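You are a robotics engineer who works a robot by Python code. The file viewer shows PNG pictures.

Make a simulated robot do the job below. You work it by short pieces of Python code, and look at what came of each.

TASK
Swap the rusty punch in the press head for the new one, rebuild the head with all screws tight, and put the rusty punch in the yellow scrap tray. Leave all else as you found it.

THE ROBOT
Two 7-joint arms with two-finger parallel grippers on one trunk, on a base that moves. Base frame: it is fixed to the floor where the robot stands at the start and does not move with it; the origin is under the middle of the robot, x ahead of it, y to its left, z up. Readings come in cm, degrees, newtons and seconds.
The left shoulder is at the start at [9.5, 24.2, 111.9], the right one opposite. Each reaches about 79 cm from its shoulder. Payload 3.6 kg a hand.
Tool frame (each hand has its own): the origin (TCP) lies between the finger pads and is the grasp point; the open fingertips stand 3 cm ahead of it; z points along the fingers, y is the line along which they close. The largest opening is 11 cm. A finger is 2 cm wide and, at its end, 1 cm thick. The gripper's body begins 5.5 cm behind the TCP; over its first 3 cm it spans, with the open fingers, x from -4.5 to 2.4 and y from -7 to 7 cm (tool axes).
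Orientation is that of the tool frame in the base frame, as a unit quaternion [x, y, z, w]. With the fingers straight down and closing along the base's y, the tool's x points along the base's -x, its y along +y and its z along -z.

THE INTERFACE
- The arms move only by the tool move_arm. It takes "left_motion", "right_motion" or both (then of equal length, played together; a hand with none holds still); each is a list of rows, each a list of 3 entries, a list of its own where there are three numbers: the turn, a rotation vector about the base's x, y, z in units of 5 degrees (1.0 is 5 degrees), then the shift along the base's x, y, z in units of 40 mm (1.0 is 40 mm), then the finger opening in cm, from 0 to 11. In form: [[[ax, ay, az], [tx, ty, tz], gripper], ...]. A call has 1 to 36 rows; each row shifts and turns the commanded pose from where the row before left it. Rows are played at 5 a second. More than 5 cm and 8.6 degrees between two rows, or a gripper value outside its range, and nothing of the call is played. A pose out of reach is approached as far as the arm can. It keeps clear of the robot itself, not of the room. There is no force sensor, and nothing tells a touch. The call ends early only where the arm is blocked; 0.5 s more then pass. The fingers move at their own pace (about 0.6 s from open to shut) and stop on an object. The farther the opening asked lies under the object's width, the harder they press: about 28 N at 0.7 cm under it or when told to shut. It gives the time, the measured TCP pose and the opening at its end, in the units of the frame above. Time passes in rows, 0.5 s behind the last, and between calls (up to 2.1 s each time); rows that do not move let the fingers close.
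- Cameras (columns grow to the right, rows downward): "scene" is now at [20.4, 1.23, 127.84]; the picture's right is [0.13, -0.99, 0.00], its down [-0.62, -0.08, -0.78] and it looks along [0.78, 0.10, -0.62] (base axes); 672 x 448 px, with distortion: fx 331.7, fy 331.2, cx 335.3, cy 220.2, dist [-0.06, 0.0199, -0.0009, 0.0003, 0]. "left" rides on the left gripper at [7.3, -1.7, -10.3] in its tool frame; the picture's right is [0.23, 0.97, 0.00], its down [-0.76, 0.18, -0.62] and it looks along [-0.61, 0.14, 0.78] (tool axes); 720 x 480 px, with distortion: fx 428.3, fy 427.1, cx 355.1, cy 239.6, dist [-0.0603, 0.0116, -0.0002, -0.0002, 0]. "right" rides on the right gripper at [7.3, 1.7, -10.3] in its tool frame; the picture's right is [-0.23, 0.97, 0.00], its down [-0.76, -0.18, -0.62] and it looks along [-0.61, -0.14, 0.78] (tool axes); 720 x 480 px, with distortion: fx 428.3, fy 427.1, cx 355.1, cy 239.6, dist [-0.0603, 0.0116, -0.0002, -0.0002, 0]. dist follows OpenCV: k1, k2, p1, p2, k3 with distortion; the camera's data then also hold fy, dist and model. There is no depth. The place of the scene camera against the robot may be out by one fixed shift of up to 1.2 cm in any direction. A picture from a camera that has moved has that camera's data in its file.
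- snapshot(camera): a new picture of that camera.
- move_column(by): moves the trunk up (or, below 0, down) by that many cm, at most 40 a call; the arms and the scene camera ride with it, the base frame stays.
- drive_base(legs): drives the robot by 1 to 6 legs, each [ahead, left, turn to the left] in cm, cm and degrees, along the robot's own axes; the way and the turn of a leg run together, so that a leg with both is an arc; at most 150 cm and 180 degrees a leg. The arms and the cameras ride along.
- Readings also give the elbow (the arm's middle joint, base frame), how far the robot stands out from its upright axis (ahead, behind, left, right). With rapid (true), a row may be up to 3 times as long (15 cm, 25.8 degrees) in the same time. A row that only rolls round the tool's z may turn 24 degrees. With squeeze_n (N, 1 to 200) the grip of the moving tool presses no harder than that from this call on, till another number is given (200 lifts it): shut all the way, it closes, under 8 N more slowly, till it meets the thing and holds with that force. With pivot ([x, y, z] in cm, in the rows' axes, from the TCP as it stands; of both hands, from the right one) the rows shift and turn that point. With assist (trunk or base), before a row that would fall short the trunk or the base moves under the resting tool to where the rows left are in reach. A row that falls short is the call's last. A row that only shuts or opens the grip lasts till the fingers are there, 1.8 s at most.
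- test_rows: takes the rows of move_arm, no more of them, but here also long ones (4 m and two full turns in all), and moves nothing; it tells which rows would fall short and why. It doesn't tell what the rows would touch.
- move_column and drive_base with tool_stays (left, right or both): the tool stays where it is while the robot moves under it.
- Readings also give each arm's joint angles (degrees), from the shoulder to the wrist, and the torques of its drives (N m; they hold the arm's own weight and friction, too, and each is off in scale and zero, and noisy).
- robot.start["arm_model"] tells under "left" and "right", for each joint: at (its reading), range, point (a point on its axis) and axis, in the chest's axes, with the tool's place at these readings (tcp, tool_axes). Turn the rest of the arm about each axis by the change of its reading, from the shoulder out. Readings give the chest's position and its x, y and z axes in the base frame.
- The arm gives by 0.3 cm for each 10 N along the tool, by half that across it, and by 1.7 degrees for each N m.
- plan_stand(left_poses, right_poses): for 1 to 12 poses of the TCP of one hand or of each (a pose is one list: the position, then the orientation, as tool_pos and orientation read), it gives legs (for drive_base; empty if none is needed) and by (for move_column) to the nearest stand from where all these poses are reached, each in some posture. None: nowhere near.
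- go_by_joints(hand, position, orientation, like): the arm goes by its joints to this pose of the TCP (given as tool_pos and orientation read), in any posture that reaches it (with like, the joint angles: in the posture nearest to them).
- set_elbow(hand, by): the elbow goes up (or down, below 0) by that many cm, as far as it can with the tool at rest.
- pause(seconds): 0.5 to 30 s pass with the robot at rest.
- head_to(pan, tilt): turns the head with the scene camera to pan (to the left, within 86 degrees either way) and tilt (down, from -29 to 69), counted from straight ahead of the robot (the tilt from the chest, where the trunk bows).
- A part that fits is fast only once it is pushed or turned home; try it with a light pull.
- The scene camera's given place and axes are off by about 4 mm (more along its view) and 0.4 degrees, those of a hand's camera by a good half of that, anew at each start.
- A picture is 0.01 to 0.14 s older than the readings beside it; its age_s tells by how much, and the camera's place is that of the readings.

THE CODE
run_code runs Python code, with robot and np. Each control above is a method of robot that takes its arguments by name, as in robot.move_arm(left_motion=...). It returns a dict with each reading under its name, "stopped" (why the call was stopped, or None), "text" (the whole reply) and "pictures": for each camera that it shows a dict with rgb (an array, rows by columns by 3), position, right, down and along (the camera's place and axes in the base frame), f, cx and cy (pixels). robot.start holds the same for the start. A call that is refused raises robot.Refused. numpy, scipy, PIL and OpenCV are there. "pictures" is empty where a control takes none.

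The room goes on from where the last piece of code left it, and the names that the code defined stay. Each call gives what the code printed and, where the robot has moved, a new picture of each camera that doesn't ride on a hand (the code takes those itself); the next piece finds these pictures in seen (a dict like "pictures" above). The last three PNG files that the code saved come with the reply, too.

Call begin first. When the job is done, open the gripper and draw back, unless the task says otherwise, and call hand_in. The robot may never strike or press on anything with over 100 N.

Request:
begin()

```text
The code runs in /workdir/runs/start0.
clock: 0.0
left_tool_pos: [46.25, 26.89, 112.69]
left_orientation: [-0.001, 1.0, 0.0, 0.0]
left_width: 11.01
left_joint angles: [135.3, 52.7, -96.1, 103.5, 163.3, -132.5, 101.7]
left_joint torques: [10.73, -2.7, 8.32, -0.44, -0.02, 0.0, -0.04]
left_elbow: [27.43, 47.2, 123.29]
right_tool_pos: [39.53, -11.53, 114.85]
right_orientation: [-0.001, 1.0, 0.0, -0.001]
right_width: 11.01
right_joint angles: [141.2, 33.2, -93.3, 110.0, -92.8, 118.0, -142.1]
right_joint torques: [11.64, -0.24, 5.59, -3.67, 0.05, -0.01, 0.03]
right_elbow: [31.19, -38.62, 129.27]
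trunk travel left (down, up): [-23.6, 52.7]
robot x, y, heading: [-0.17, 0.09, 0.1]
stands out: [51.7, 27.0, 54.1, 44.9]
chest position: [7.68, -0.08, 112.32]
chest axes: [[0.9774, 0.0, -0.2114], [0.0, 1.0, -0.0001], [0.2114, 0.0001, 0.9774]]
head pan, tilt: [7.3, 38.5]
at 0 s; pictures: scene
```

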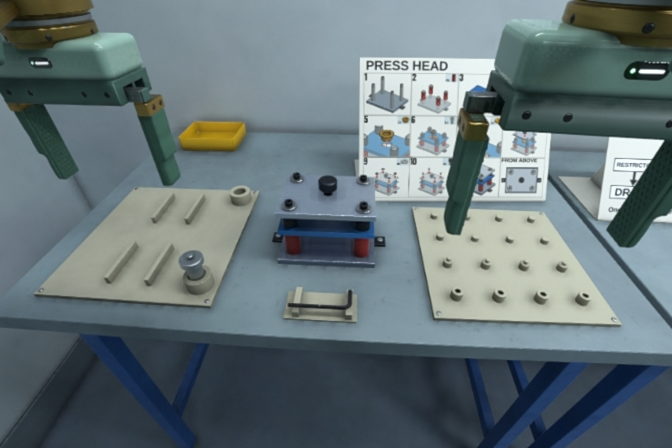

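```python
import numpy as np, cv2, json
from PIL import Image
print(robot.start.keys())
print(robot.start['arm_model'])
print(robot.start['text'])
def save(p,name,scale=1):
    im=Image.fromarray(p['rgb'])
    if scale!=1: im=im.resize((int(im.width*scale),int(im.height*scale)),Image.LANCZOS)
    im.save(name)
for c in ['left','right','scene']:
    r=robot.snapshot(camera=c)
    p=r['pictures'][c]
    print({k:v for k,v in p.items() if k!='rgb'})
    save(p,c+'.png',2 if c=='scene' else 1)
```

```text
dict_keys(['stopped', 'text', 'clock', 'left_tool_pos', 'left_orientation', 'left_width', 'left_joint angles', 'left_joint torques', 'left_elbow', 'right_tool_pos', 'right_orientation', 'right_width', 'right_joint angles', 'right_joint torques', 'right_elbow', 'trunk travel left (down, up)', 'robot x, y, heading', 'stands out', 'chest position', 'chest axes', 'head pan, tilt', 'pictures', 'arm_model'])
{'left': {'at': [135.34, 52.7, -96.07, 103.5, 163.32, -132.54, 101.74], 'range': [[-66.0, 170.0], [-23.0, 147.0], [-147.0, 147.0], [2.0, 144.0], [-164.0, 164.0], [-164.0, 164.0], [-172.0, 172.0]], 'point': [[1.93, 17.36, 0.02], [1.93, 24.16, 0.02], [5.91, 31.61, 4.06], [17.05, 47.22, 14.9], [23.43, 41.96, 19.91], [33.49, 26.85, 27.24], [34.66, 26.84, 21.87]], 'axis': [[0.0, -1.0, -0.0001], [-0.7117, -0.0001, 0.7024], [-0.4257, -0.7954, -0.4314], [0.6487, 0.0641, -0.7584], [-0.5141, 0.7717, -0.3745], [-0.9347, 0.1755, 0.3091], [-0.2118, 0.0004, 0.9773]], 'slides': [False, False, False, False, False, False, False], 'tcp': [37.52, 26.84, 8.67], 'tool_axes': [[-0.9773, -0.001, -0.2118], [-0.001, 1.0, -0.0006], [0.2118, -0.0004, -0.9773]]}, 'right': {'at': [141.21, 33.23, -93.27, 109.98, -92.83, 118.03, -142.05], 'range': [[-66.0, 170.0], [-23.0, 147.0], [-147.0, 147.0], [2.0, 144.0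], [-164.0, 164.0], [-164.0, 164.0], [-172.0, 172.0]], 'point': [[1.93, -17.38, 0.02], [1.93, -24.18, 0.01], [6.83, -29.31, 6.12], [19.4, -38.84, 21.51], [22.92, -30.55, 25.01], [26.54, -11.51, 27.84], [27.7, -11.51, 22.47]], 'axis': [[0.0, -1.0, -0.0001], [0.7798, 0.0001, -0.626], [0.5237, -0.548, 0.6523], [-0.7589, 0.0477, 0.6494], [0.1848, 0.9721, 0.1445], [-0.4151, 0.6828, -0.6012], [0.2109, 0.0001, -0.9775]], 'slides': [False, False, False, False, False, False, False], 'tcp': [30.55, -11.51, 9.27], 'tool_axes': [[-0.9775, -0.0001, -0.2109], [-0.0002, 1.0, 0.0], [0.2109, 0.0001, -0.9775]]}}
clock: 0.0
left_tool_pos: [46.25, 26.89, 112.69]
left_orientation: [-0.001, 1.0, 0.0, 0.0]
left_width: 11.01
left_joint angles: [135.3, 52.7, -96.1, 103.5, 163.3, -132.5, 101.7]
left_joint torques: [10.73, -2.7, 8.32, -0.44, -0.02, 0.0, -0.04]
left_elbow: [27.43, 47.2, 123.29]
right_tool_pos: [39.53, -11.53, 114.85]
right_orientation: [-0.001, 1.0, 0.0, -0.001]
right_width: 11.01
right_joint angles: [141.2, 33.2, -93.3, 110.0, -92.8, 118.0, -142.1]
right_joint torques: [11.64, -0.24, 5.59, -3.67, 0.05, -0.01, 0.03]
right_elbow: [31.19, -38.62, 129.27]
trunk travel left (down, up): [-23.6, 52.7]
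robot x, y, heading: [-0.17, 0.09, 0.1]
stands out: [51.7, 27.0, 54.1, 44.9]
chest position: [7.68, -0.08, 112.32]
chest axes: [[0.9774, 0.0, -0.2114], [0.0, 1.0, -0.0001], [0.2114, 0.0001, 0.9774]]
head pan, tilt: [7.3, 38.5]
{'position': array([ 38.97,  25.2 , 123.08]), 'right': array([-2.292e-01,  9.734e-01, -9.000e-04]), 'down': array([0.761 , 0.1798, 0.6233]), 'along': array([ 0.607 ,  0.1422, -0.7819]), 'f': 428.3, 'cx': 355.1, 'cy': 239.6, 'fy': 427.1, 'dist': array([-0.0603,  0.0116, -0.0002, -0.0002,  0.    ]), 'model': 'radial', 'age_s': 0.036}
{'position': array([ 32.2 ,  -9.71, 125.19]), 'right': array([ 2.278e-01,  9.737e-01, -5.000e-04]), 'down': array([ 0.7626, -0.178 ,  0.6219]), 'along': array([ 0.6055, -0.142 , -0.7831]), 'f': 428.3, 'cx': 355.1, 'cy': 239.6, 'fy': 427.1, 'dist': array([-0.0603,  0.0116, -0.0002, -0.0002,  0.    ]), 'model': 'radial', 'age_s': 0.042}
{'position': array([ 20.4 ,   1.23, 127.84]), 'right': array([ 0.1267, -0.9919,  0.    ]), 'down': array([-0.6185, -0.079 , -0.7818]), 'along': array([ 0.7755,  0.099 , -0.6235]), 'f': 331.7, 'cx': 335.3, 'cy': 220.2, 'fy': 331.2, 'dist': array([-0.06  ,  0.0199, -0.0009,  0.0003,  0.    ]), 'model': 'radial', 'age_s': 0.019}
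at 0 s; pictures: left.png, right.png, scene.png
```

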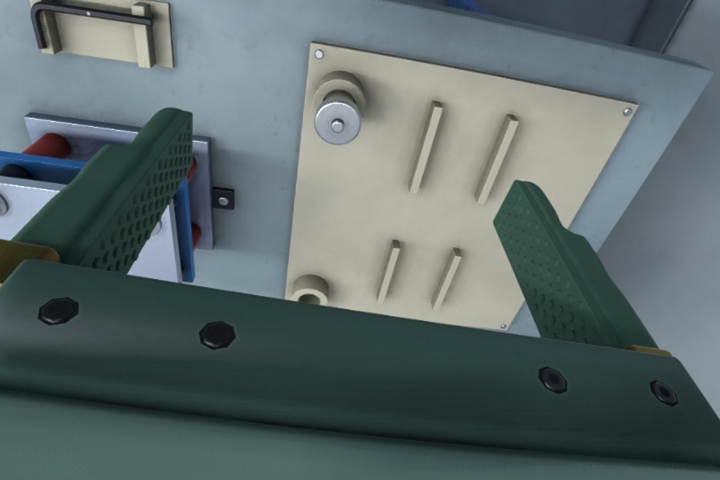

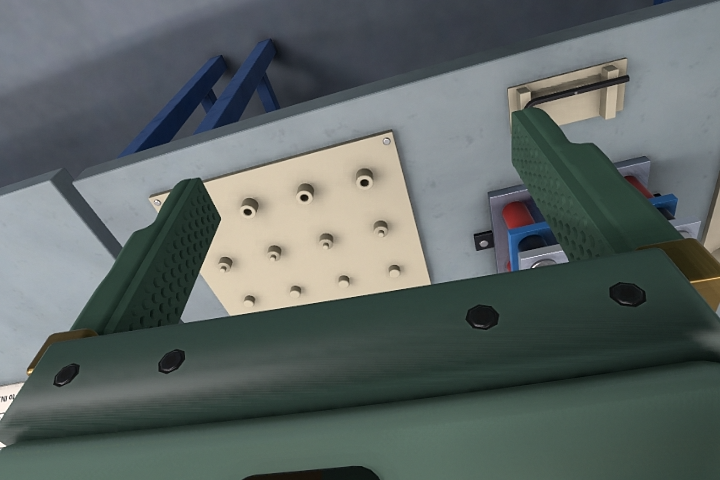

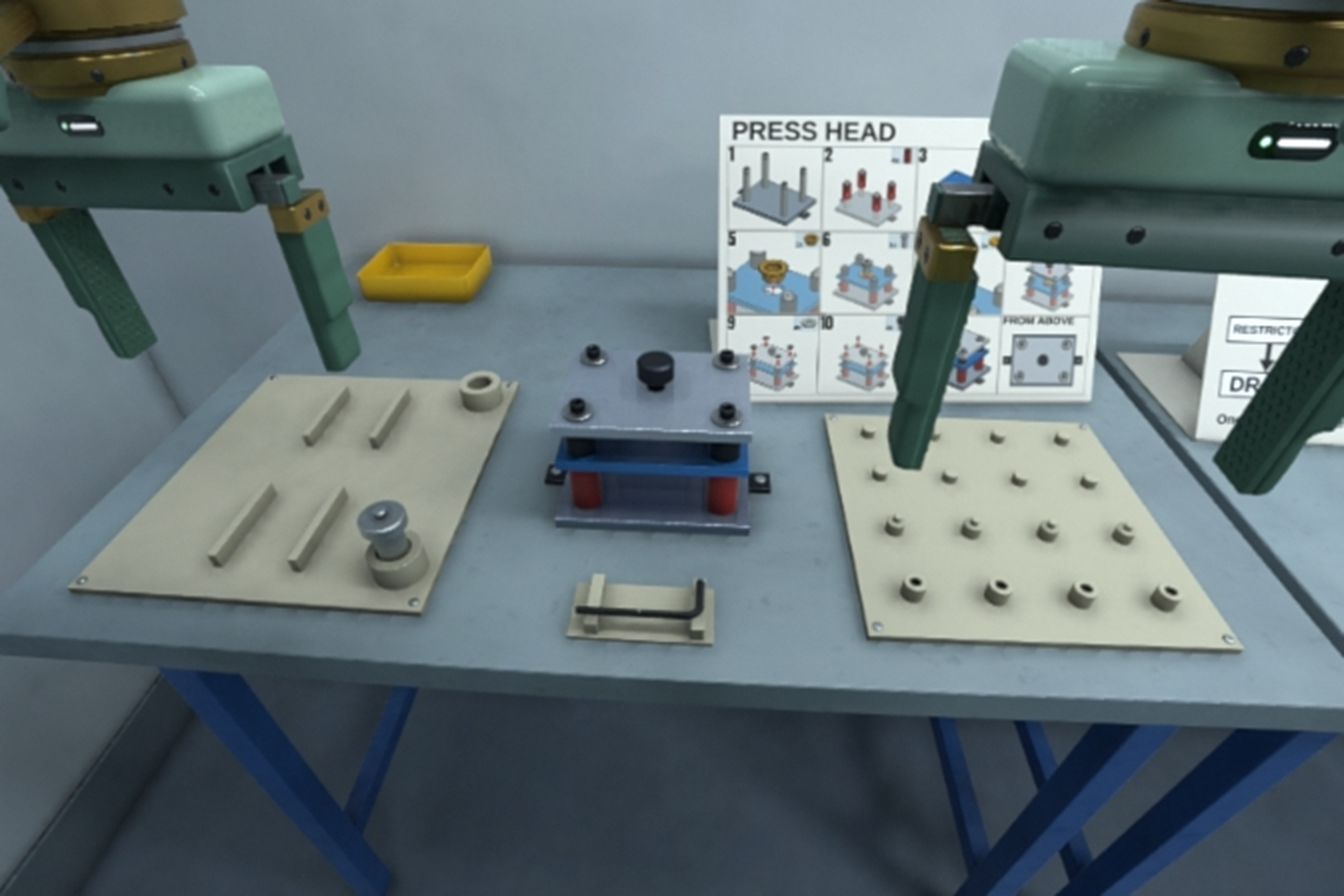

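```python
from scipy.spatial.transform import Rotation as Rot
def K_of(p): return np.array([[p['f'],0,p['cx']],[0,p.get('fy',p['f']),p['cy']],[0,0,1.]])
def Rc_of(p):
    M=np.array([p['right'],p['down'],p['along']],float).T
    u,s,vt=np.linalg.svd(M); return u@vt
def ray(p,uv):
    n=cv2.undistortPoints(np.array([[uv]],float),K_of(p),np.array(p['dist'],float))[0,0]
    d=Rc_of(p)@np.array([n[0],n[1],1.]); return np.array(p['position'],float),d/np.linalg.norm(d)
def proj(p,X):
    X=np.atleast_2d(np.array(X,float)); Y=(X-np.array(p['position']))@Rc_of(p)
    uv,_=cv2.projectPoints(Y,np.zeros(3),np.zeros(3),K_of(p),np.array(p['dist'],float)); return uv[:,0,:]
def onz(p,uv,z):
    o,d=ray(p,uv); return o+d*(z-o[2])/d[2]
def tri(obs):
    A=np.zeros((3,3));b=np.zeros(3);R=[]
    for p,uv in obs:
        o,d=ray(p,uv);M=np.eye(3)-np.outer(d,d);A+=M;b+=M@o;R.append((M,o))
    X=np.linalg.solve(A,b); return X,[round(float(np.linalg.norm(M@(X-o))),3) for M,o in R]
np.set_printoptions(precision=3,suppress=True,linewidth=150)
P={c:robot.snapshot(camera=c)['pictures'][c] for c in ['left','right','scene']}
print(tri([(P['scene'],(207,301)),(P['left'],(319,54))]))
print(tri([(P['scene'],(41,290)),(P['left'],(628,112))]))
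print(tri([(P['scene'],(439,313)),(P['right'],(387,141))]))
print(tri([(P['scene'],(380.5,241)),(P['right'],(483,242))]))
print(tri([(P['scene'],(191,256.5)),(P['left'],(337,125))]))
print(tri([(P['scene'],(320,305)),(P['left'],(88,14)),(P['right'],(576,91))]))
```

```text
(array([48.898, 24.524, 87.2  ]), [0.006, 0.006])
(array([47.066, 51.925, 87.32 ]), [0.113, 0.113])
(array([ 50.959, -10.525,  86.962]), [0.483, 0.483])
(array([67.652, -1.671, 85.092]), [0.528, 0.528])
(array([51.891, 26.804, 93.399]), [0.065, 0.065])
(array([49.499,  6.88 , 87.916]), [0.509, 0.062, 0.532])
at 0 s; pictures: none, as the robot has not moved
```

```python
s=P['scene']
for n,uv,z in [('sheet bl',(378,200),86.5),('sheet br',(546,200),86.5),('tray',(210,150),86.5),('head fl',(278,265),86.5),('head fr',(375,266),86.5),('cup',(241,197),88),('new',(198,285),88),('key',(320,305),88),('edge',(320,345),86.5),('back',(300,133),86.5)]:
    print(n,onz(s,uv,z))
o,d=ray(s,(360,58));
for x in (85,90,95,100): print(o+d*(x-o[0])/d[0])
```

```text
sheet bl [79.96  -0.491 86.5  ]
sheet br [ 84.811 -37.575  86.5  ]
tray [98.293 46.063 86.5  ]
head fl [58.338 15.974 86.5  ]
head fr [60.219 -0.515 86.5  ]
cup [75.254 28.423 88.   ]
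new [51.087 26.777 88.   ]
key [49.895  7.254 88.   ]
edge [44.386  6.401 86.5  ]
back [112.182  23.64   86.5  ]
[ 85.      4.985 113.887]
[ 90.      5.275 112.807]
[ 95.      5.566 111.727]
[100.      5.856 110.647]
at 0 s; pictures: none, as the robot has not moved
```

```python
ST={'r':robot.start}
def upd(r):
    if 'left_tool_pos' in r: ST['r']=r
    return r
def pose(h):
    r=ST['r']; return np.array(r[h+'_tool_pos'],float),Rot.from_quat(r[h+'_orientation']).as_matrix()
def Rz(a): return Rot.from_euler('z',a,degrees=True).as_matrix()
def Ry(a): return Rot.from_euler('y',a,degrees=True).as_matrix()
def Rx(a): return Rot.from_euler('x',a,degrees=True).as_matrix()
D0=np.diag([-1.,1,-1])
def down(yaw=0,pitch=0,roll=0): return Rz(yaw)@Ry(-pitch)@Rx(roll)@D0   # pitch>0: fingers point ahead
GR={'left':11.,'right':11.}
CMD={h:pose(h) for h in ('left','right')}
def seg(p0,R0,p1,R1,g,step=3.0,astep=7.0,n=None):
    dp=np.array(p1)-p0; rv=Rot.from_matrix(R1@R0.T).as_rotvec(degrees=True)
    if n is None: n=int(max(1,np.ceil(np.linalg.norm(dp)/step),np.ceil(np.linalg.norm(rv)/astep)))
    return [[list(map(float,rv/n/5)),list(map(float,dp/n/4)),float(g)] for _ in range(n)]
def play(h,rows,**kw):
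    r=None
    for i in range(0,len(rows),36):
        r=upd(robot.move_arm(**{h+'_motion':rows[i:i+36]},**kw))
        if r['stopped']:
            print('STOPPED',r['stopped']); break
    return r
def quat(R): return list(map(float,Rot.from_matrix(R).as_quat()))
def test(h,p,R):
    p0,R0=pose(h); return robot.test_rows(**{h+'_motion':seg(p0,R0,p,R,GR[h],n=12)})['text']
CAMT={'left':np.array([7.3,-1.7,-10.3]),'right':np.array([7.3,1.7,-10.3])}
CAMR={h:pose(h)[1].T@Rc_of(P[h]) for h in CAMT}
for h in CAMT: print(pose(h)[1].T@(P[h]['position']-pose(h)[0]),CAMR[h])
def lookpos(h,R,T,d,uv=(355,130)):
    v=np.array([(uv[0]-355.1)/428.3,(uv[1]-239.6)/427.1,1]);v/=np.linalg.norm(v)
    C=np.array(T)-d*(R@CAMR[h]@v); return C-R@CAMT[h]
R=down(15,45); p=lookpos('right',R,[85,-19,98],35); print(p)
print(test('right',p,R))
```

```text
[  7.283  -1.675 -10.39 ] [[ 0.227 -0.761 -0.607]
 [ 0.974  0.178  0.141]
 [ 0.001 -0.623  0.782]]
[  7.347   1.835 -10.325] [[-0.23  -0.761 -0.607]
 [ 0.973 -0.18  -0.143]
 [ 0.    -0.623  0.782]]
[ 65.271 -22.628 108.594]
every row is in reach
at 0 s; pictures: scene
```

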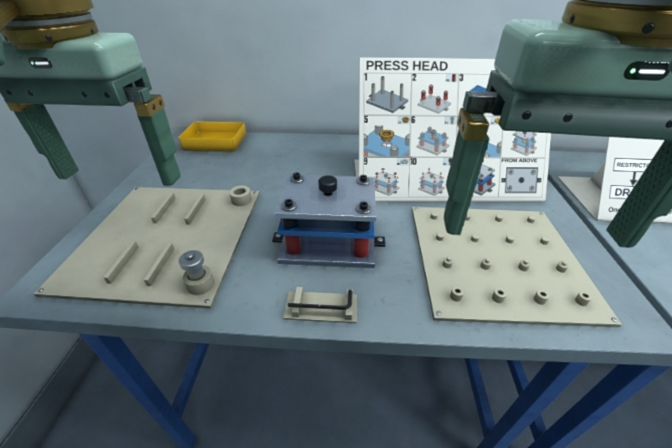

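```python
def go(h,p=None,R=None,g=None,step=3.0,astep=7.0,n=None,frm='cmd',**kw):
    p0,R0=CMD[h] if frm=='cmd' else pose(h)
    p=p0 if p is None else np.array(p,float); R=R0 if R is None else R
    if g is not None: GR[h]=g
    r=play(h,seg(p0,R0,p,R,GR[h],step,astep,n),**kw)
    CMD[h]=(p,R) if not r['stopped'] else pose(h)
    return r
def err(h):
    p,R=pose(h); return p-CMD[h][0],Rot.from_matrix(R@CMD[h][1].T).as_rotvec(degrees=True)
PICS=[]
def snap(c,name=None,scale=1,rot=True):
    r=upd(robot.snapshot(camera=c)); p=r['pictures'][c]; p['cam']=c
    if c!='scene': p['tool']=pose(c); p['cmd']=CMD[c]
    PICS.append(p); p['id']=len(PICS)-1
    if name:
        im=Image.fromarray(p['rgb'][::-1,::-1] if (rot and c!='scene') else p['rgb'])
        if scale!=1: im=im.resize((int(im.width*scale),int(im.height*scale)),Image.LANCZOS)
        im.save(name)
    return p
r=go('right',p,R); print(r['text']); print(err('right'))
q=snap('right','a.png',2)
```

```text
clock: 2.5
left_tool_pos: [46.27, 26.89, 112.69]
left_orientation: [-0.001, 1.0, 0.0, 0.0]
left_width: 11.01
left_joint angles: [135.3, 52.7, -96.1, 103.4, 163.3, -132.5, 101.7]
left_joint torques: [10.9, -3.04, 7.85, -0.92, 0.03, -0.01, -0.01]
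left_elbow: [27.43, 47.2, 123.29]
right_tool_pos: [65.24, -22.59, 108.55]
right_orientation: [-0.119, 0.917, 0.048, 0.378]
right_width: 11.01
right_joint angles: [121.3, 48.7, -97.8, 97.7, -123.2, 68.9, -158.1]
right_joint torques: [14.3, -2.09, 7.76, -1.89, -0.4, -0.57, 0.05]
right_elbow: [31.01, -45.8, 119.02]
right joints allow a turn about the tool's z of: [360.0, -20.0]
trunk travel left (down, up): [-23.6, 52.7]
robot x, y, heading: [-0.17, 0.09, 0.1]
stands out: [69.5, 27.0, 54.1, 52.6]
chest position: [7.67, -0.09, 112.32]
chest axes: [[0.9774, 0.0, -0.2112], [0.0, 1.0, 0.0], [0.2112, 0.0, 0.9774]]
head pan, tilt: [7.3, 38.5]
(array([-0.031,  0.038, -0.044]), array([-0.161,  0.175, -0.258]))
at 2 s; pictures: scene, a.png
```

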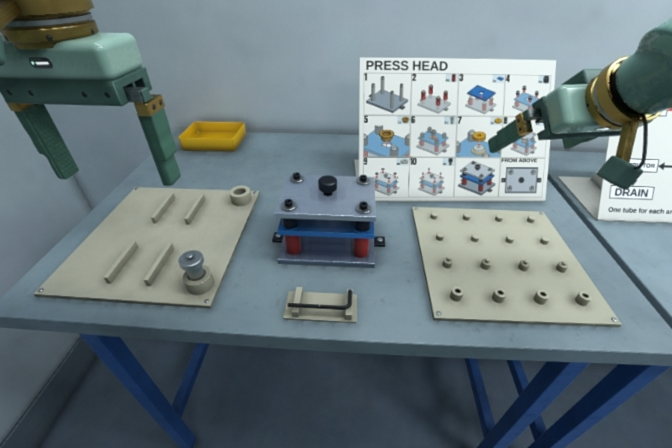

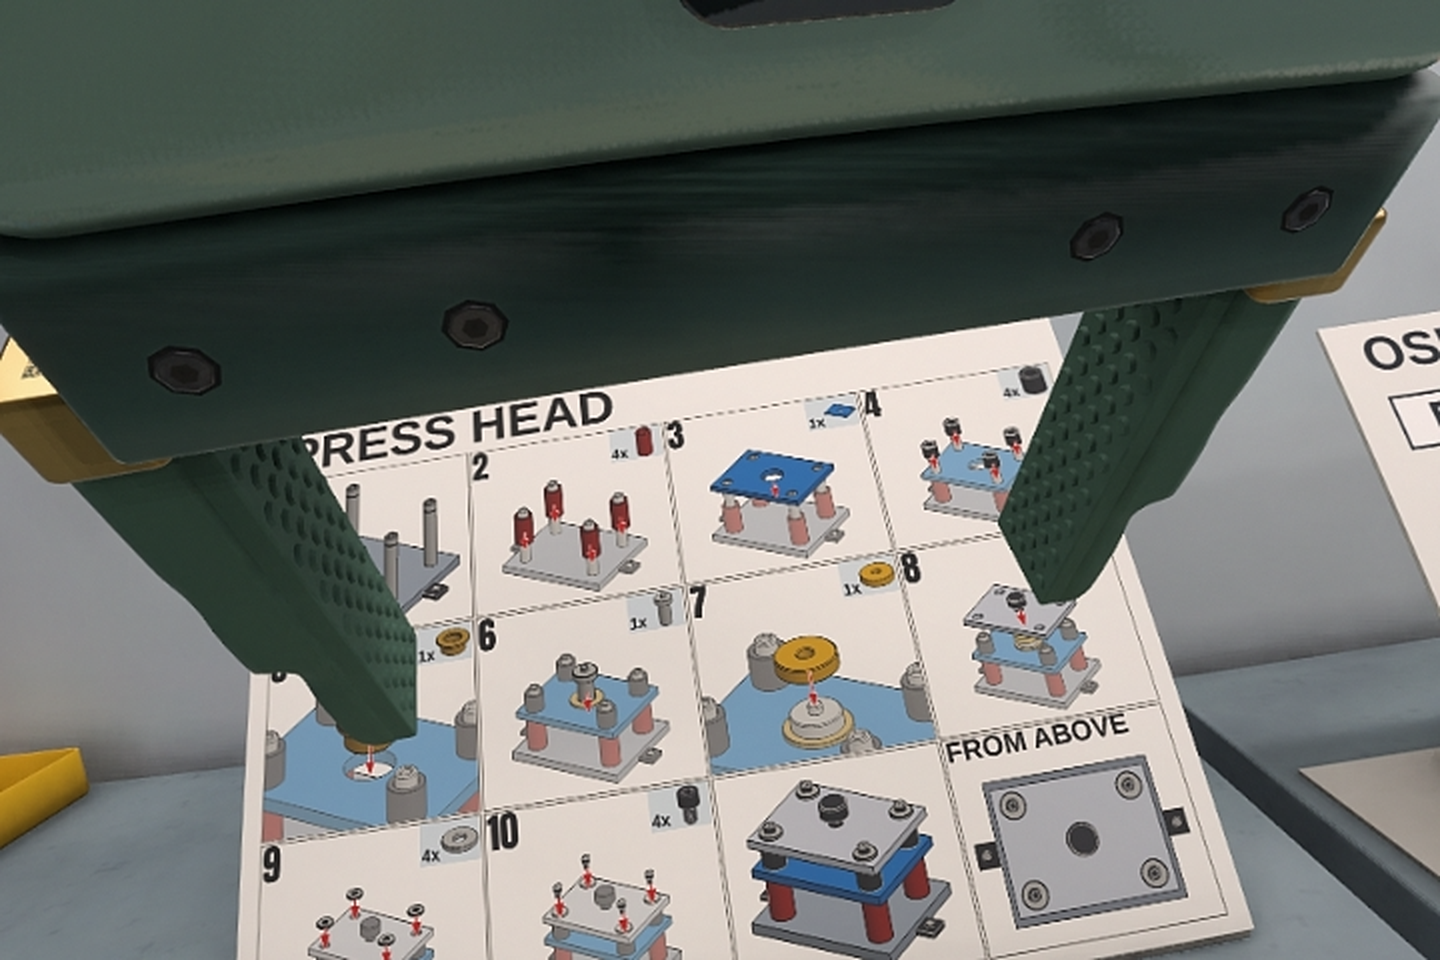

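```python
R=down(15,45)
go('right',lookpos('right',R,[84,-9,97],25,(355,110)),R); q1=snap('right','a.png',2)
go('right',lookpos('right',R,[85,-27,96],25,(355,110)),R); q2=snap('right','b.png',2)
print(pose('right'))
```

```text
(array([ 74.82, -27.  , 104.17]), array([[-0.68 , -0.255,  0.688],
       [-0.181,  0.967,  0.179],
       [-0.711, -0.003, -0.703]]))
at 6 s; pictures: scene, a.png, b.png
```

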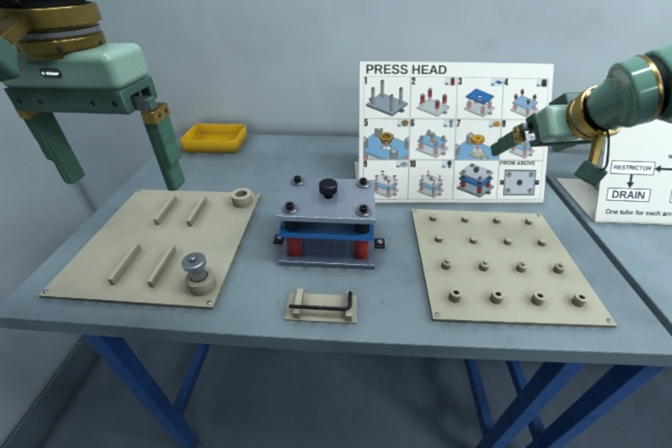

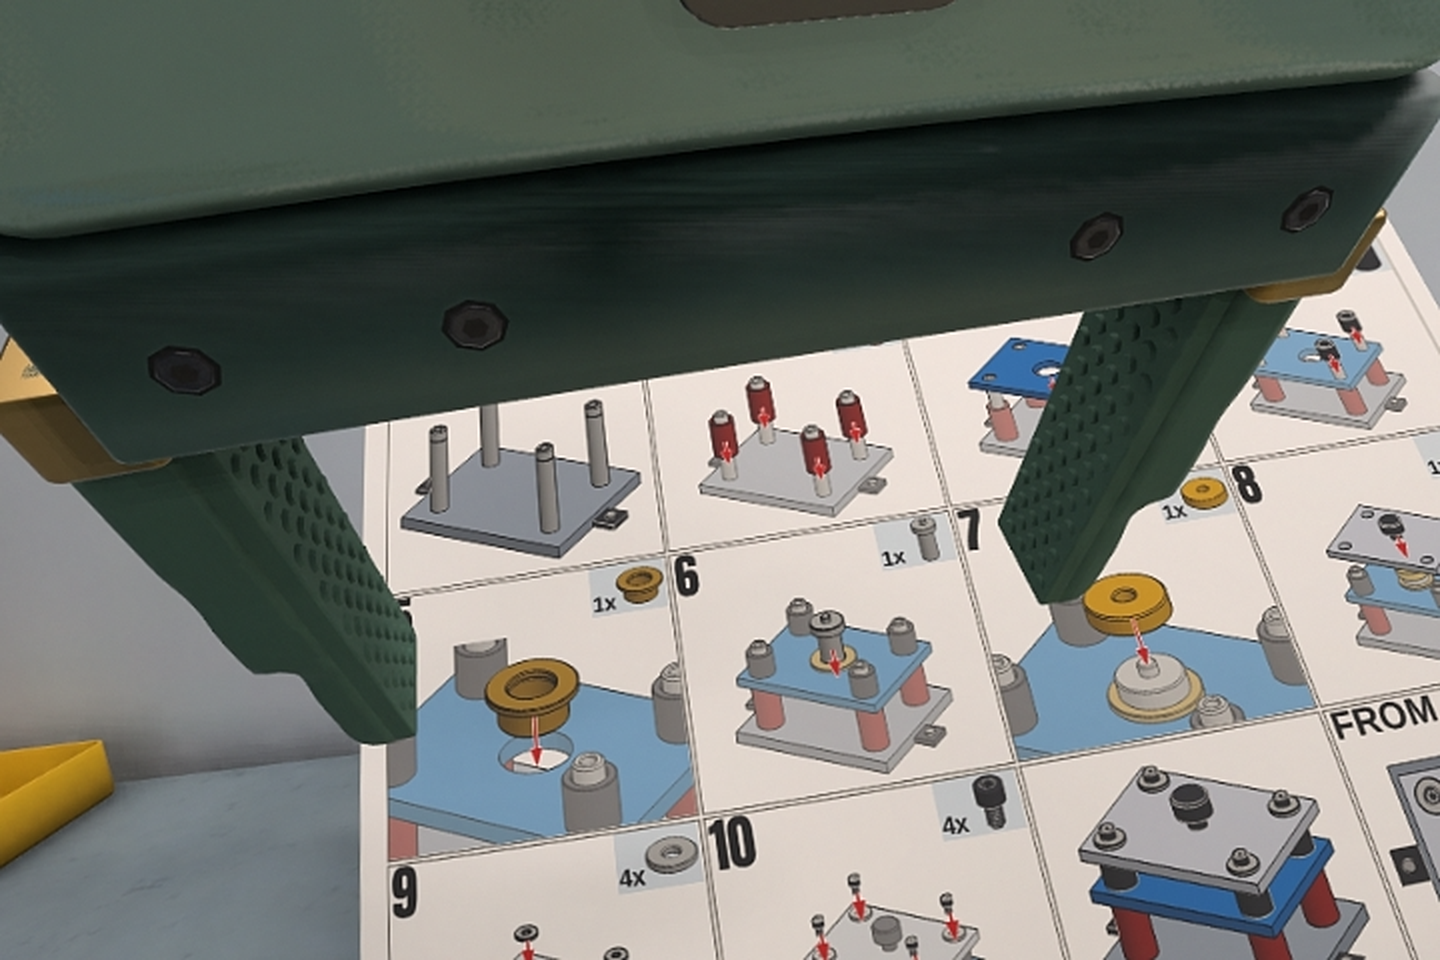

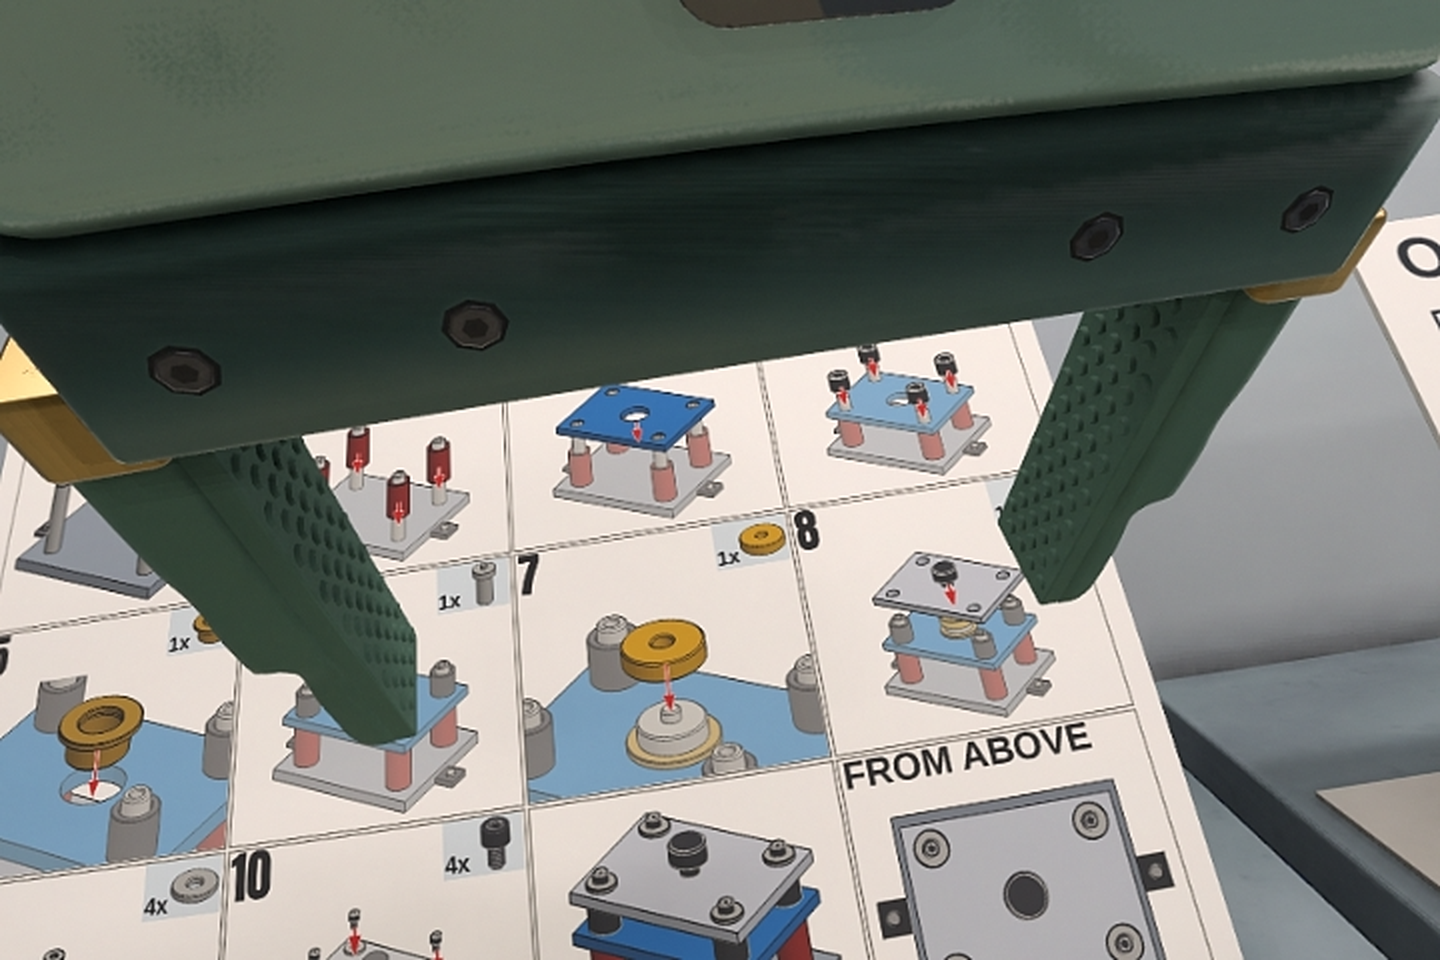

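```python
R=down(20,0)
go('right',[60,-20,112],down(20,20)); 
r=go('right',lookpos('right',R,[60,-22,87],35,(355,130)),R); a1=snap('right','a.png',2)
print(r['text'])
r=go('right',lookpos('right',R,[64,8,96],22,(355,130)),R); a2=snap('right','b.png',2)
print(r['text'])
```

```text
clock: 8.8
left_tool_pos: [46.26, 26.89, 112.7]
left_orientation: [-0.001, 1.0, 0.0, 0.0]
left_width: 11.01
left_joint angles: [134.1, 52.8, -95.9, 103.6, 162.3, -131.9, 101.3]
left_joint torques: [10.54, -3.04, 7.8, -0.5, 0.03, -0.04, -0.01]
left_elbow: [27.39, 47.44, 123.73]
right_tool_pos: [66.61, -22.32, 108.35]
right_orientation: [-0.144, 0.951, 0.038, 0.271]
right_width: 11.01
right_joint angles: [136.3, 35.6, -122.9, 82.1, -91.5, 63.9, -172.8]
right_joint torques: [15.92, -2.05, 6.44, -3.52, -0.08, -0.35, -0.02]
right_elbow: [32.35, -40.2, 126.2]
right hand out of reach, approached as far as the arm can: row 1 (row 1: joint 7 at its end (1 is at the shoulder); short by 2.4 cm and 6.0 degrees)
right joints allow a turn about the tool's z of: [340.0, 0.0]
trunk travel left (down, up): [-24.4, 51.9]
robot x, y, heading: [-0.17, 0.09, 0.1]
stands out: [70.7, 27.0, 54.1, 48.2]
chest position: [7.51, -0.0, 112.83]
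chest axes: [[0.9785, 0.0, -0.2061], [0.0, 1.0, 0.0], [0.2061, 0.0, 0.9785]]
head pan, tilt: [7.3, 38.5]
clock: 10.7
left_tool_pos: [46.27, 26.85, 112.72]
left_orientation: [0.0, 1.0, 0.0, 0.0]
left_width: 11.01
left_joint angles: [133.2, 52.8, -95.7, 103.8, 161.4, -131.4, 100.9]
left_joint torques: [10.18, -2.78, 8.64, -0.37, -0.06, 0.01, 0.04]
left_elbow: [27.18, 47.22, 123.76]
right_tool_pos: [72.56, -2.68, 106.61]
right_orientation: [-0.139, 0.952, 0.036, 0.271]
right_width: 11.01
right_joint angles: [122.6, -0.2, -117.8, 44.6, -88.3, 68.2, -172.3]
right_joint torques: [18.51, 2.01, 4.14, -3.62, -0.2, -0.48, 0.07]
right_elbow: [38.67, -21.46, 122.62]
right hand out of reach, approached as far as the arm can: row 8 (row 8: joint 7 at its end (1 is at the shoulder); short by 2.6 cm and 0.0 degrees)
right joints allow a turn about the tool's z of: [340.0, 0.0]
trunk travel left (down, up): [-24.4, 51.9]
robot x, y, heading: [-0.17, 0.09, 0.1]
stands out: [76.6, 27.0, 54.1, 30.6]
chest position: [7.3, -0.05, 113.08]
chest axes: [[0.9794, -0.0001, -0.2018], [0.0001, 1.0, 0.0002], [0.2018, -0.0003, 0.9794]]
head pan, tilt: [7.3, 38.5]
at 11 s; pictures: scene, a.png, b.png
```

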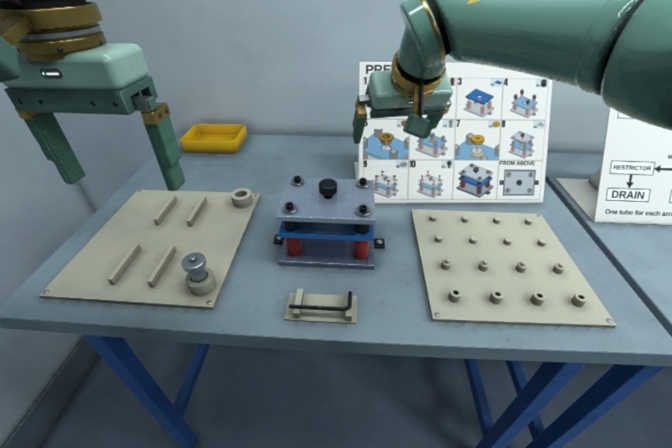

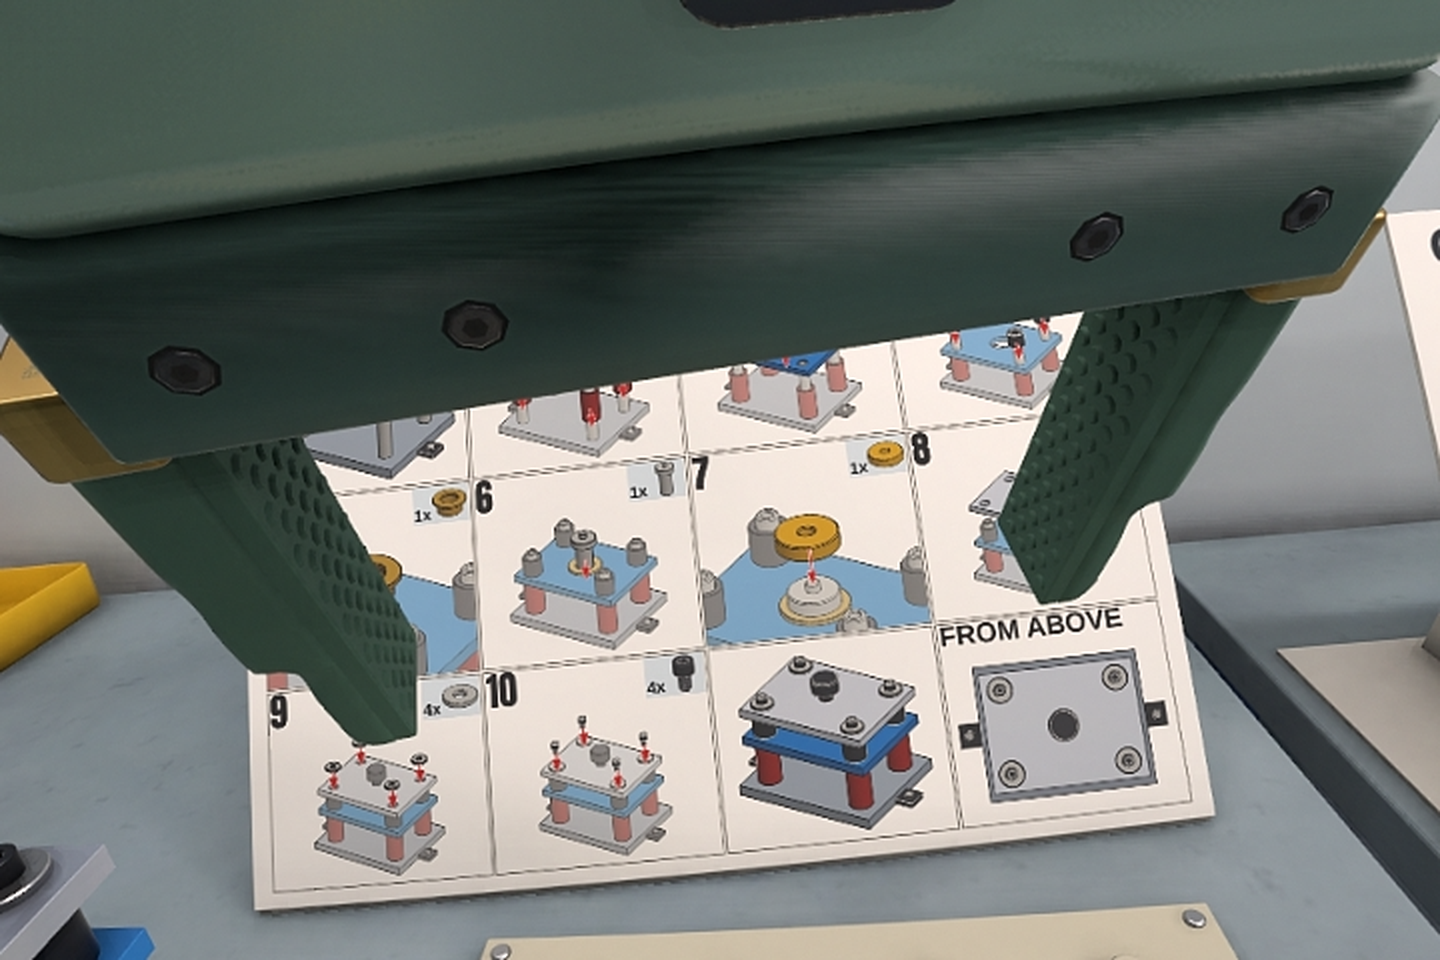

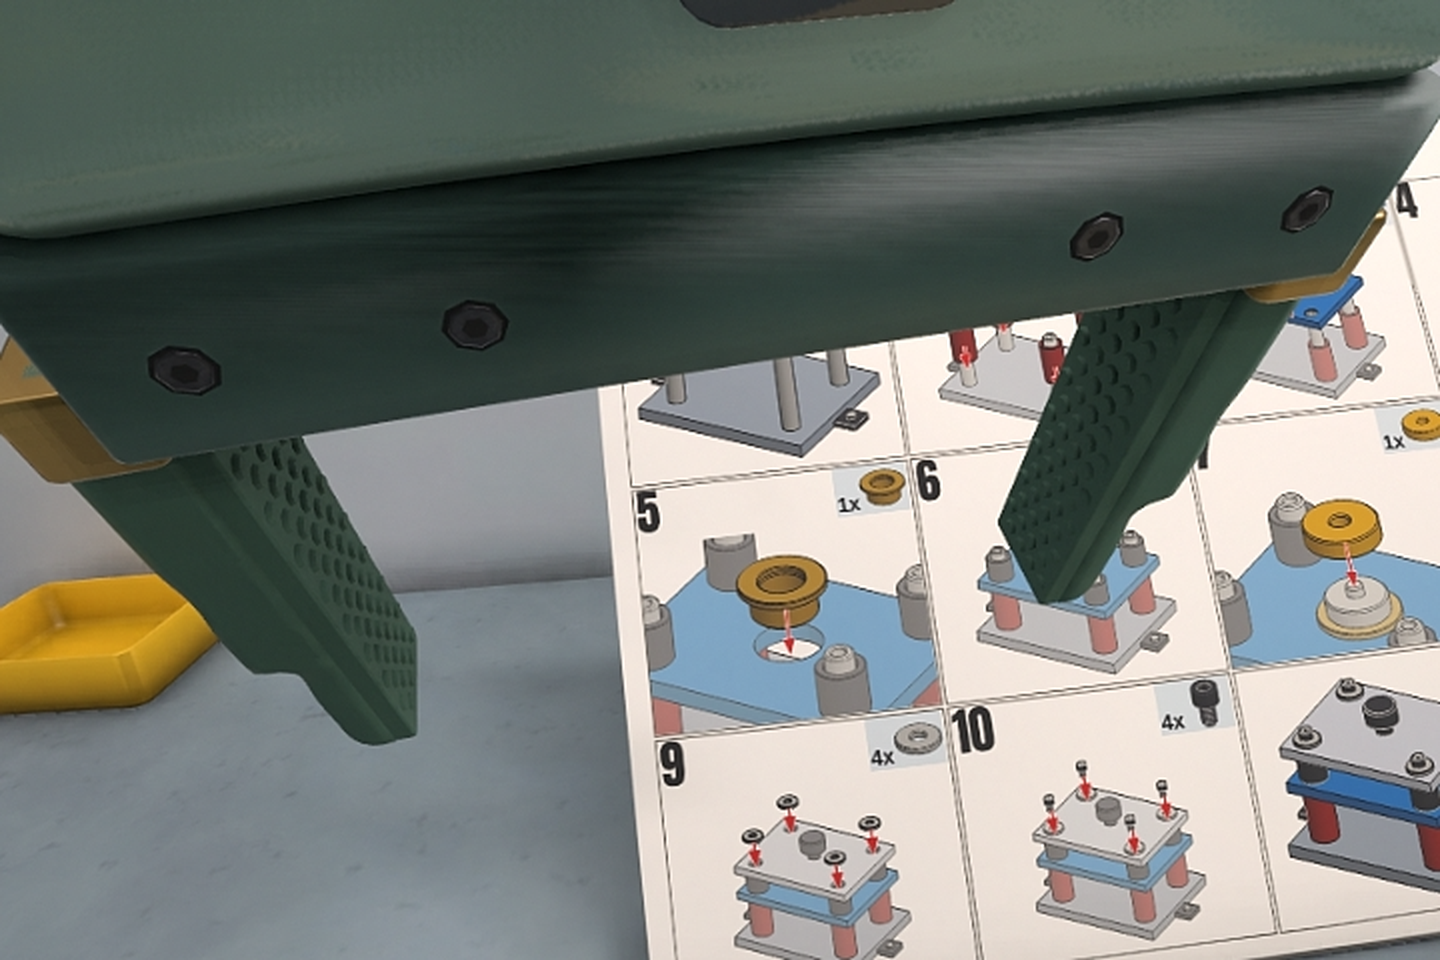

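```python
from scipy.optimize import least_squares
AM=robot.start['arm_model']
def chest():
    r=ST['r']; A=np.array(r['chest axes']).T; u,s,vt=np.linalg.svd(A); return np.array(r['chest position']),u@vt
def fk(h,q,ch=None,full=False):
    m=AM[h]; R=np.eye(3);t=np.zeros(3); pts=[];axs=[]
    for i in range(7):
        a=np.array(m['axis'][i]);a=a/np.linalg.norm(a);c=np.array(m['point'][i])
        pts.append(R@c+t);axs.append(R@a)
        Ri=Rot.from_rotvec(a*np.radians(q[i]-m['at'][i])).as_matrix()
        t=R@(c-Ri@c)+t;R=R@Ri
    p=R@np.array(m['tcp'])+t; Rt=R@np.array(m['tool_axes']).T
    cp,cR=ch or chest()
    if full: return cp+cR@p,cR@Rt,[cp+cR@x for x in pts],[cR@x for x in axs]
    return cp+cR@p,cR@Rt
def joints(h): return np.array(ST['r'][h+'_joint angles'])
for h in ('left','right'): print(fk(h,joints(h))[0],pose(h)[0])
def ik(h,p,R,q0,ch=None,w=0.002):
    rg=np.array(AM[h]['range']);q0=np.clip(q0,rg[:,0]+.01,rg[:,1]-.01)
    def f(q):
        pp,RR=fk(h,q,ch); return np.r_[pp-p,Rot.from_matrix(RR@R.T).as_rotvec(degrees=True)*.5,w*(q-q0)]
    s=least_squares(f,q0,bounds=(rg[:,0],rg[:,1])); return s.x,np.linalg.norm(s.fun[:6])
def play(h,rows,**kw):
    r=None
    for i in range(0,len(rows),36):
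        r=upd(robot.move_arm(**{h+'_motion':rows[i:i+36]},**kw))
        r['bad']=bool(r['stopped']) or 'out of reach' in r['text']
        if r['bad']:
            print('PROBLEM',r['stopped'],[l for l in r['text'].split('\n') if 'reach' in l]); break
    return r
class Short(Exception): pass
def go(h,p=None,R=None,g=None,step=3.0,astep=7.0,n=None,check=True,soft=False,**kw):
    p0,R0=CMD[h]
    p=p0 if p is None else np.array(p,float); R=R0 if R is None else R
    if g is not None: GR[h]=g
    rows=seg(p0,R0,p,R,GR[h],step,astep,n)
    if check and (np.linalg.norm(p-p0)>1.5 or np.linalg.norm(R-R0)>.1):
        t=robot.test_rows(**{h+'_motion':seg(p0,R0,p,R,GR[h],n=min(len(rows),36))})['text']
        if 'every row is in reach' not in t: raise Short(t)
    r=play(h,rows,**kw)
    CMD[h]=(p,R) if not r['bad'] else pose(h)
    if r['bad'] and not soft: raise Short(r['text'])
    return r
CMD['right']=pose('right')
rng=np.random.default_rng(0)
for h,p in (('right',[63,5,103]),('left',[63,10,103])):
  print(h)
  rg=np.array(AM[h]['range'])
  for k in range(16):
    q0=rng.uniform(rg[:,0],rg[:,1])*0.7; q0[:4]=joints(h)[:4]+rng.normal(0,15,4)
    q,e=ik(h,np.array(p,float),down(7),q0)
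    if e<0.1: print(q.round(0),fk(h,q,full=True)[2][3].round(0))
```

```text
[ 46.155  26.754 112.756] [ 46.27  26.85 112.72]
[ 72.456  -2.667 106.606] [ 72.56  -2.68 106.61]
right
left
[ 125.    7. -122.   53.  -85.  100. -167.] [ 39.  25. 124.]
[ 119.   10. -107.   53. -103.  109. -168.] [ 39.  27. 121.]
[ 118.   10. -106.   53.  146. -110.   83.] [ 39.  27. 121.]
[ 118.   10. -105.   53.  145. -110.   83.] [ 39.  27. 121.]
[ 108.   11.  -83.   53.  134. -125.   93.] [ 40.  27. 117.]
[ 129.    4. -133.   53.  -71.   95. -168.] [ 38.  24. 125.]
[ 132.    0. -143.   53.  -60.   91. -171.] [ 37.  23. 126.]
[ 118.   10. -106.   53.  146. -109.   83.] [ 39.  27. 121.]
[ 125.    7. -122.   53.  -85.  100. -167.] [ 39.  25. 124.]
[ 127.    6. -126.   53.  -80.   98. -167.] [ 38.  25. 124.]
[ 121.    9. -112.   53.  -97.  106. -167.] [ 39.  26. 122.]
at 11 s; pictures: none, as the robot has not moved
```

```python
r=go('right',[50,-22,115],down(-10,10))
print(r['text'])
r=upd(robot.head_to(pan=0,tilt=69))
```

```text
clock: 13.4
left_tool_pos: [46.23, 26.9, 112.73]
left_orientation: [-0.001, 1.0, -0.001, 0.0]
left_width: 11.01
left_joint angles: [135.1, 52.7, -96.0, 103.4, 163.2, -132.5, 101.7]
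left_joint torques: [10.08, -2.99, 7.83, -0.2, -0.07, 0.04, 0.03]
left_elbow: [27.45, 47.27, 123.14]
right_tool_pos: [50.1, -21.91, 114.98]
right_orientation: [0.086, 0.992, -0.005, 0.09]
right_width: 11.01
right_joint angles: [153.6, 39.6, -119.2, 100.0, -93.5, 104.1, -151.9]
right_joint torques: [11.48, -3.22, 5.36, -4.06, -0.04, -0.05, 0.0]
right_elbow: [26.61, -42.0, 131.14]
right joints allow a turn about the tool's z of: [350.0, -20.0]
trunk travel left (down, up): [-23.7, 52.6]
robot x, y, heading: [-0.17, 0.09, 0.1]
stands out: [53.6, 27.0, 54.1, 49.7]
chest position: [7.64, 0.01, 112.4]
chest axes: [[0.9777, 0.0001, -0.21], [-0.0001, 1.0, -0.0001], [0.21, 0.0001, 0.9777]]
head pan, tilt: [7.3, 38.5]
at 15 s; pictures: scene
```

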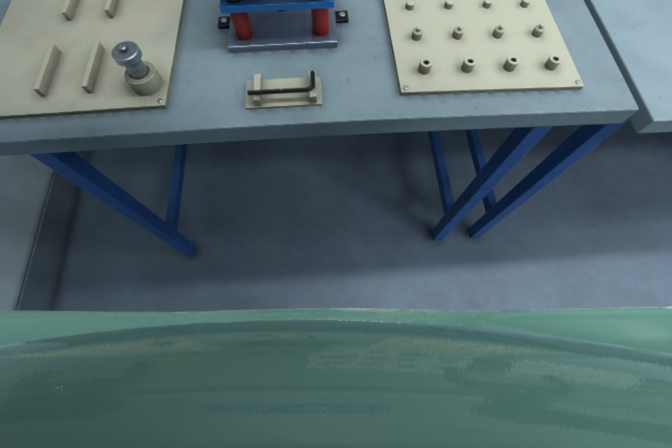

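```python
s=seen['scene']
for n,uv,z in [('leg l',(192,252),0),('leg r',(438,238),0),('wall',(52,305),0),('wall2',(78,190),0),('edge l',(5,145),86.5),('edge r',(636,108),86.5)]:
    print(n,onz(s,uv,z))
r=robot.plan_stand(right_poses=[[70,2,100]+quat(down(7)),[60,14,100]+quat(down(7)),[54,-25,92]+quat(down(7)),[50,7,92]+quat(down(7))],left_poses=[[70,14,100]+quat(down(7)),[52,27,95]+quat(down(7)),[75,28,95]+quat(down(7))])
print(r['text'])
```

```text
leg l [51.356 55.878  0.   ]
leg r [ 57.138 -40.448   0.   ]
wall [ 30.298 106.753   0.   ]
wall2 [ 78.493 110.158   0.   ]
edge l [42.359 45.674 86.5  ]
edge r [ 48.638 -43.533  86.5  ]
legs: [[15.0, 7.5, 0.0]]
by: -10.0
at 15 s; pictures: scene
```

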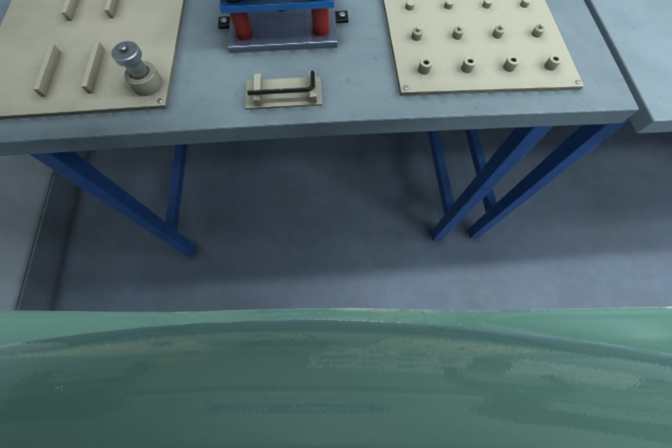

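```python
go('right',[50,-22,115],down(-100,10),astep=8.4)
go('right',[50,-22,115],down(-195,22),astep=8.4)
b1=snap('right','a.png',1.5)
print(b1['position'],b1['along'])
```

```text
[ 59.88 -26.3  121.76] [-0.792  0.359 -0.494]
at 20 s; pictures: scene, a.png
```

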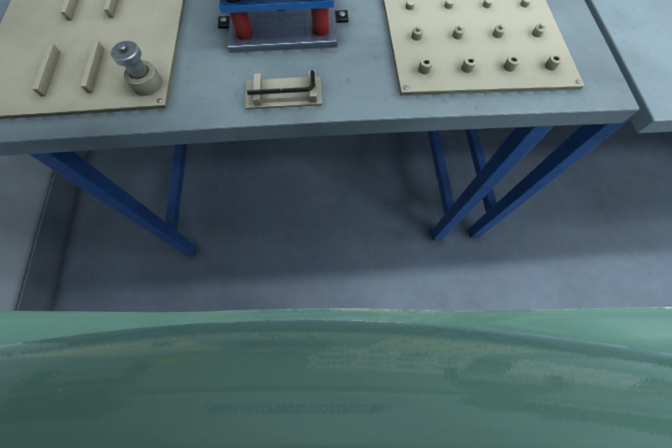

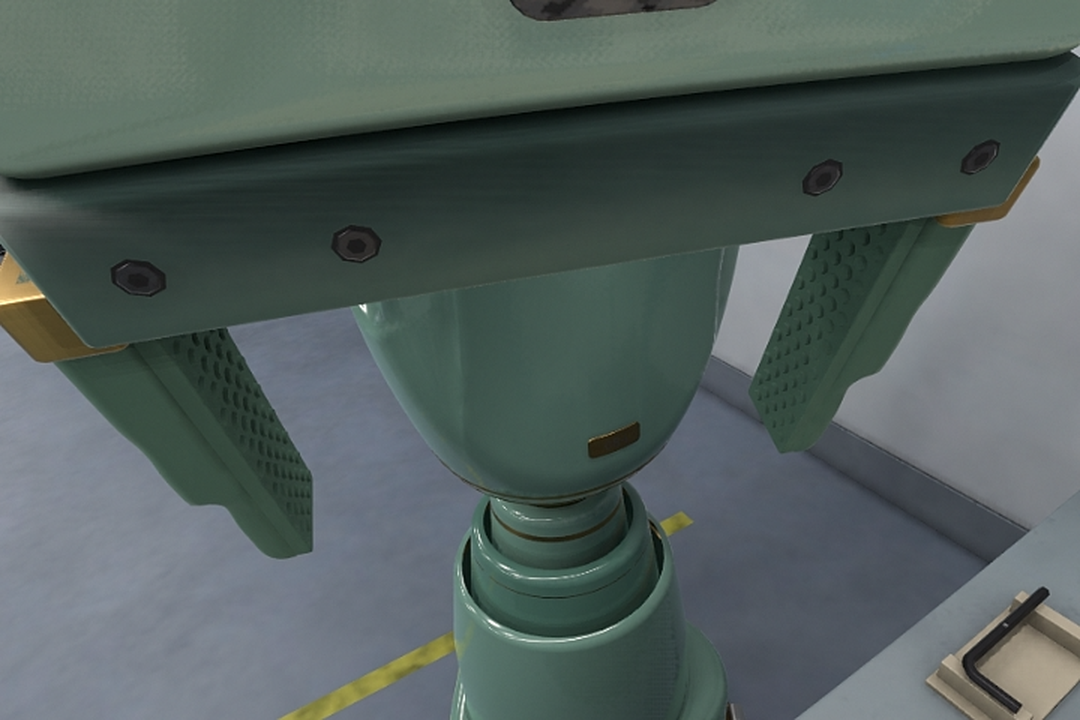

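```python
go('right',[48,-22,115],down(-100,10),astep=8.4)
go('right',[42,-22,115],down(-20,0),astep=8.4)
r=upd(robot.drive_base(legs=[[15,5,4]]))
print(r['text'])
for h in CMD: CMD[h]=pose(h)
r=upd(robot.head_to(pan=0,tilt=45))
```

```text
clock: 27.9
left_tool_pos: [59.09, 35.52, 112.87]
left_orientation: [-0.035, 0.999, 0.0, 0.0]
left_width: 11.01
left_joint angles: [135.3, 52.7, -96.0, 103.4, 163.4, -132.6, 101.7]
left_joint torques: [10.85, -2.93, 8.24, -0.72, 0.04, -0.03, 0.03]
left_elbow: [38.81, 54.67, 123.24]
right_tool_pos: [58.09, -13.51, 114.98]
right_orientation: [0.137, 0.991, 0.001, 0.001]
right_width: 11.01
right_joint angles: [153.4, 46.7, -111.4, 110.1, -92.2, 117.3, -141.1]
right_joint torques: [10.53, -3.16, 5.59, -3.58, 0.05, -0.05, 0.03]
right_elbow: [42.89, -37.62, 129.15]
trunk travel left (down, up): [-23.6, 52.7]
robot x, y, heading: [15.02, 5.43, 4.1]
stands out: [51.7, 30.8, 54.0, 52.3]
chest position: [22.41, 6.08, 112.26]
chest axes: [[0.9751, 0.0671, -0.2112], [-0.0686, 0.9976, 0.0002], [0.2107, 0.0143, 0.9774]]
head pan, tilt: [0.0, 68.8]
at 29 s; pictures: scene
```

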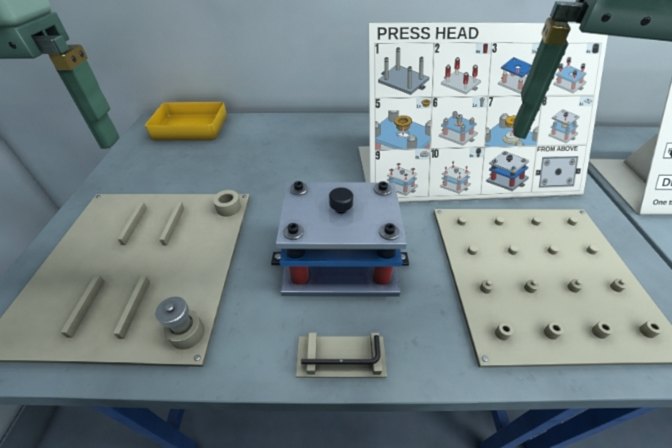

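```python
R=down(-10,0)
r=go('right',lookpos('right',R,[65,8,96],25,(355,130)),R); a1=snap('right','a.png',2)
print(pose('right')[0],joints('right'))
r=go('right',lookpos('right',R,[51,7,88],22,(355,130))+[0,0,8],R);
r=go('right',lookpos('right',R,[51,7,88],22,(355,130)),R); a2=snap('right','b.png',2)
print(pose('right')[0],joints('right'))
```

```text
[ 62.47   9.21 108.38] [ 134.4    9.  -103.2   85.6  -90.2  103.6 -126.9]
[49.64  7.68 97.74] [ 126.6   12.3 -102.3  120.1  -97.2   86.3  -88.8]
at 34 s; pictures: scene, a.png, b.png
```

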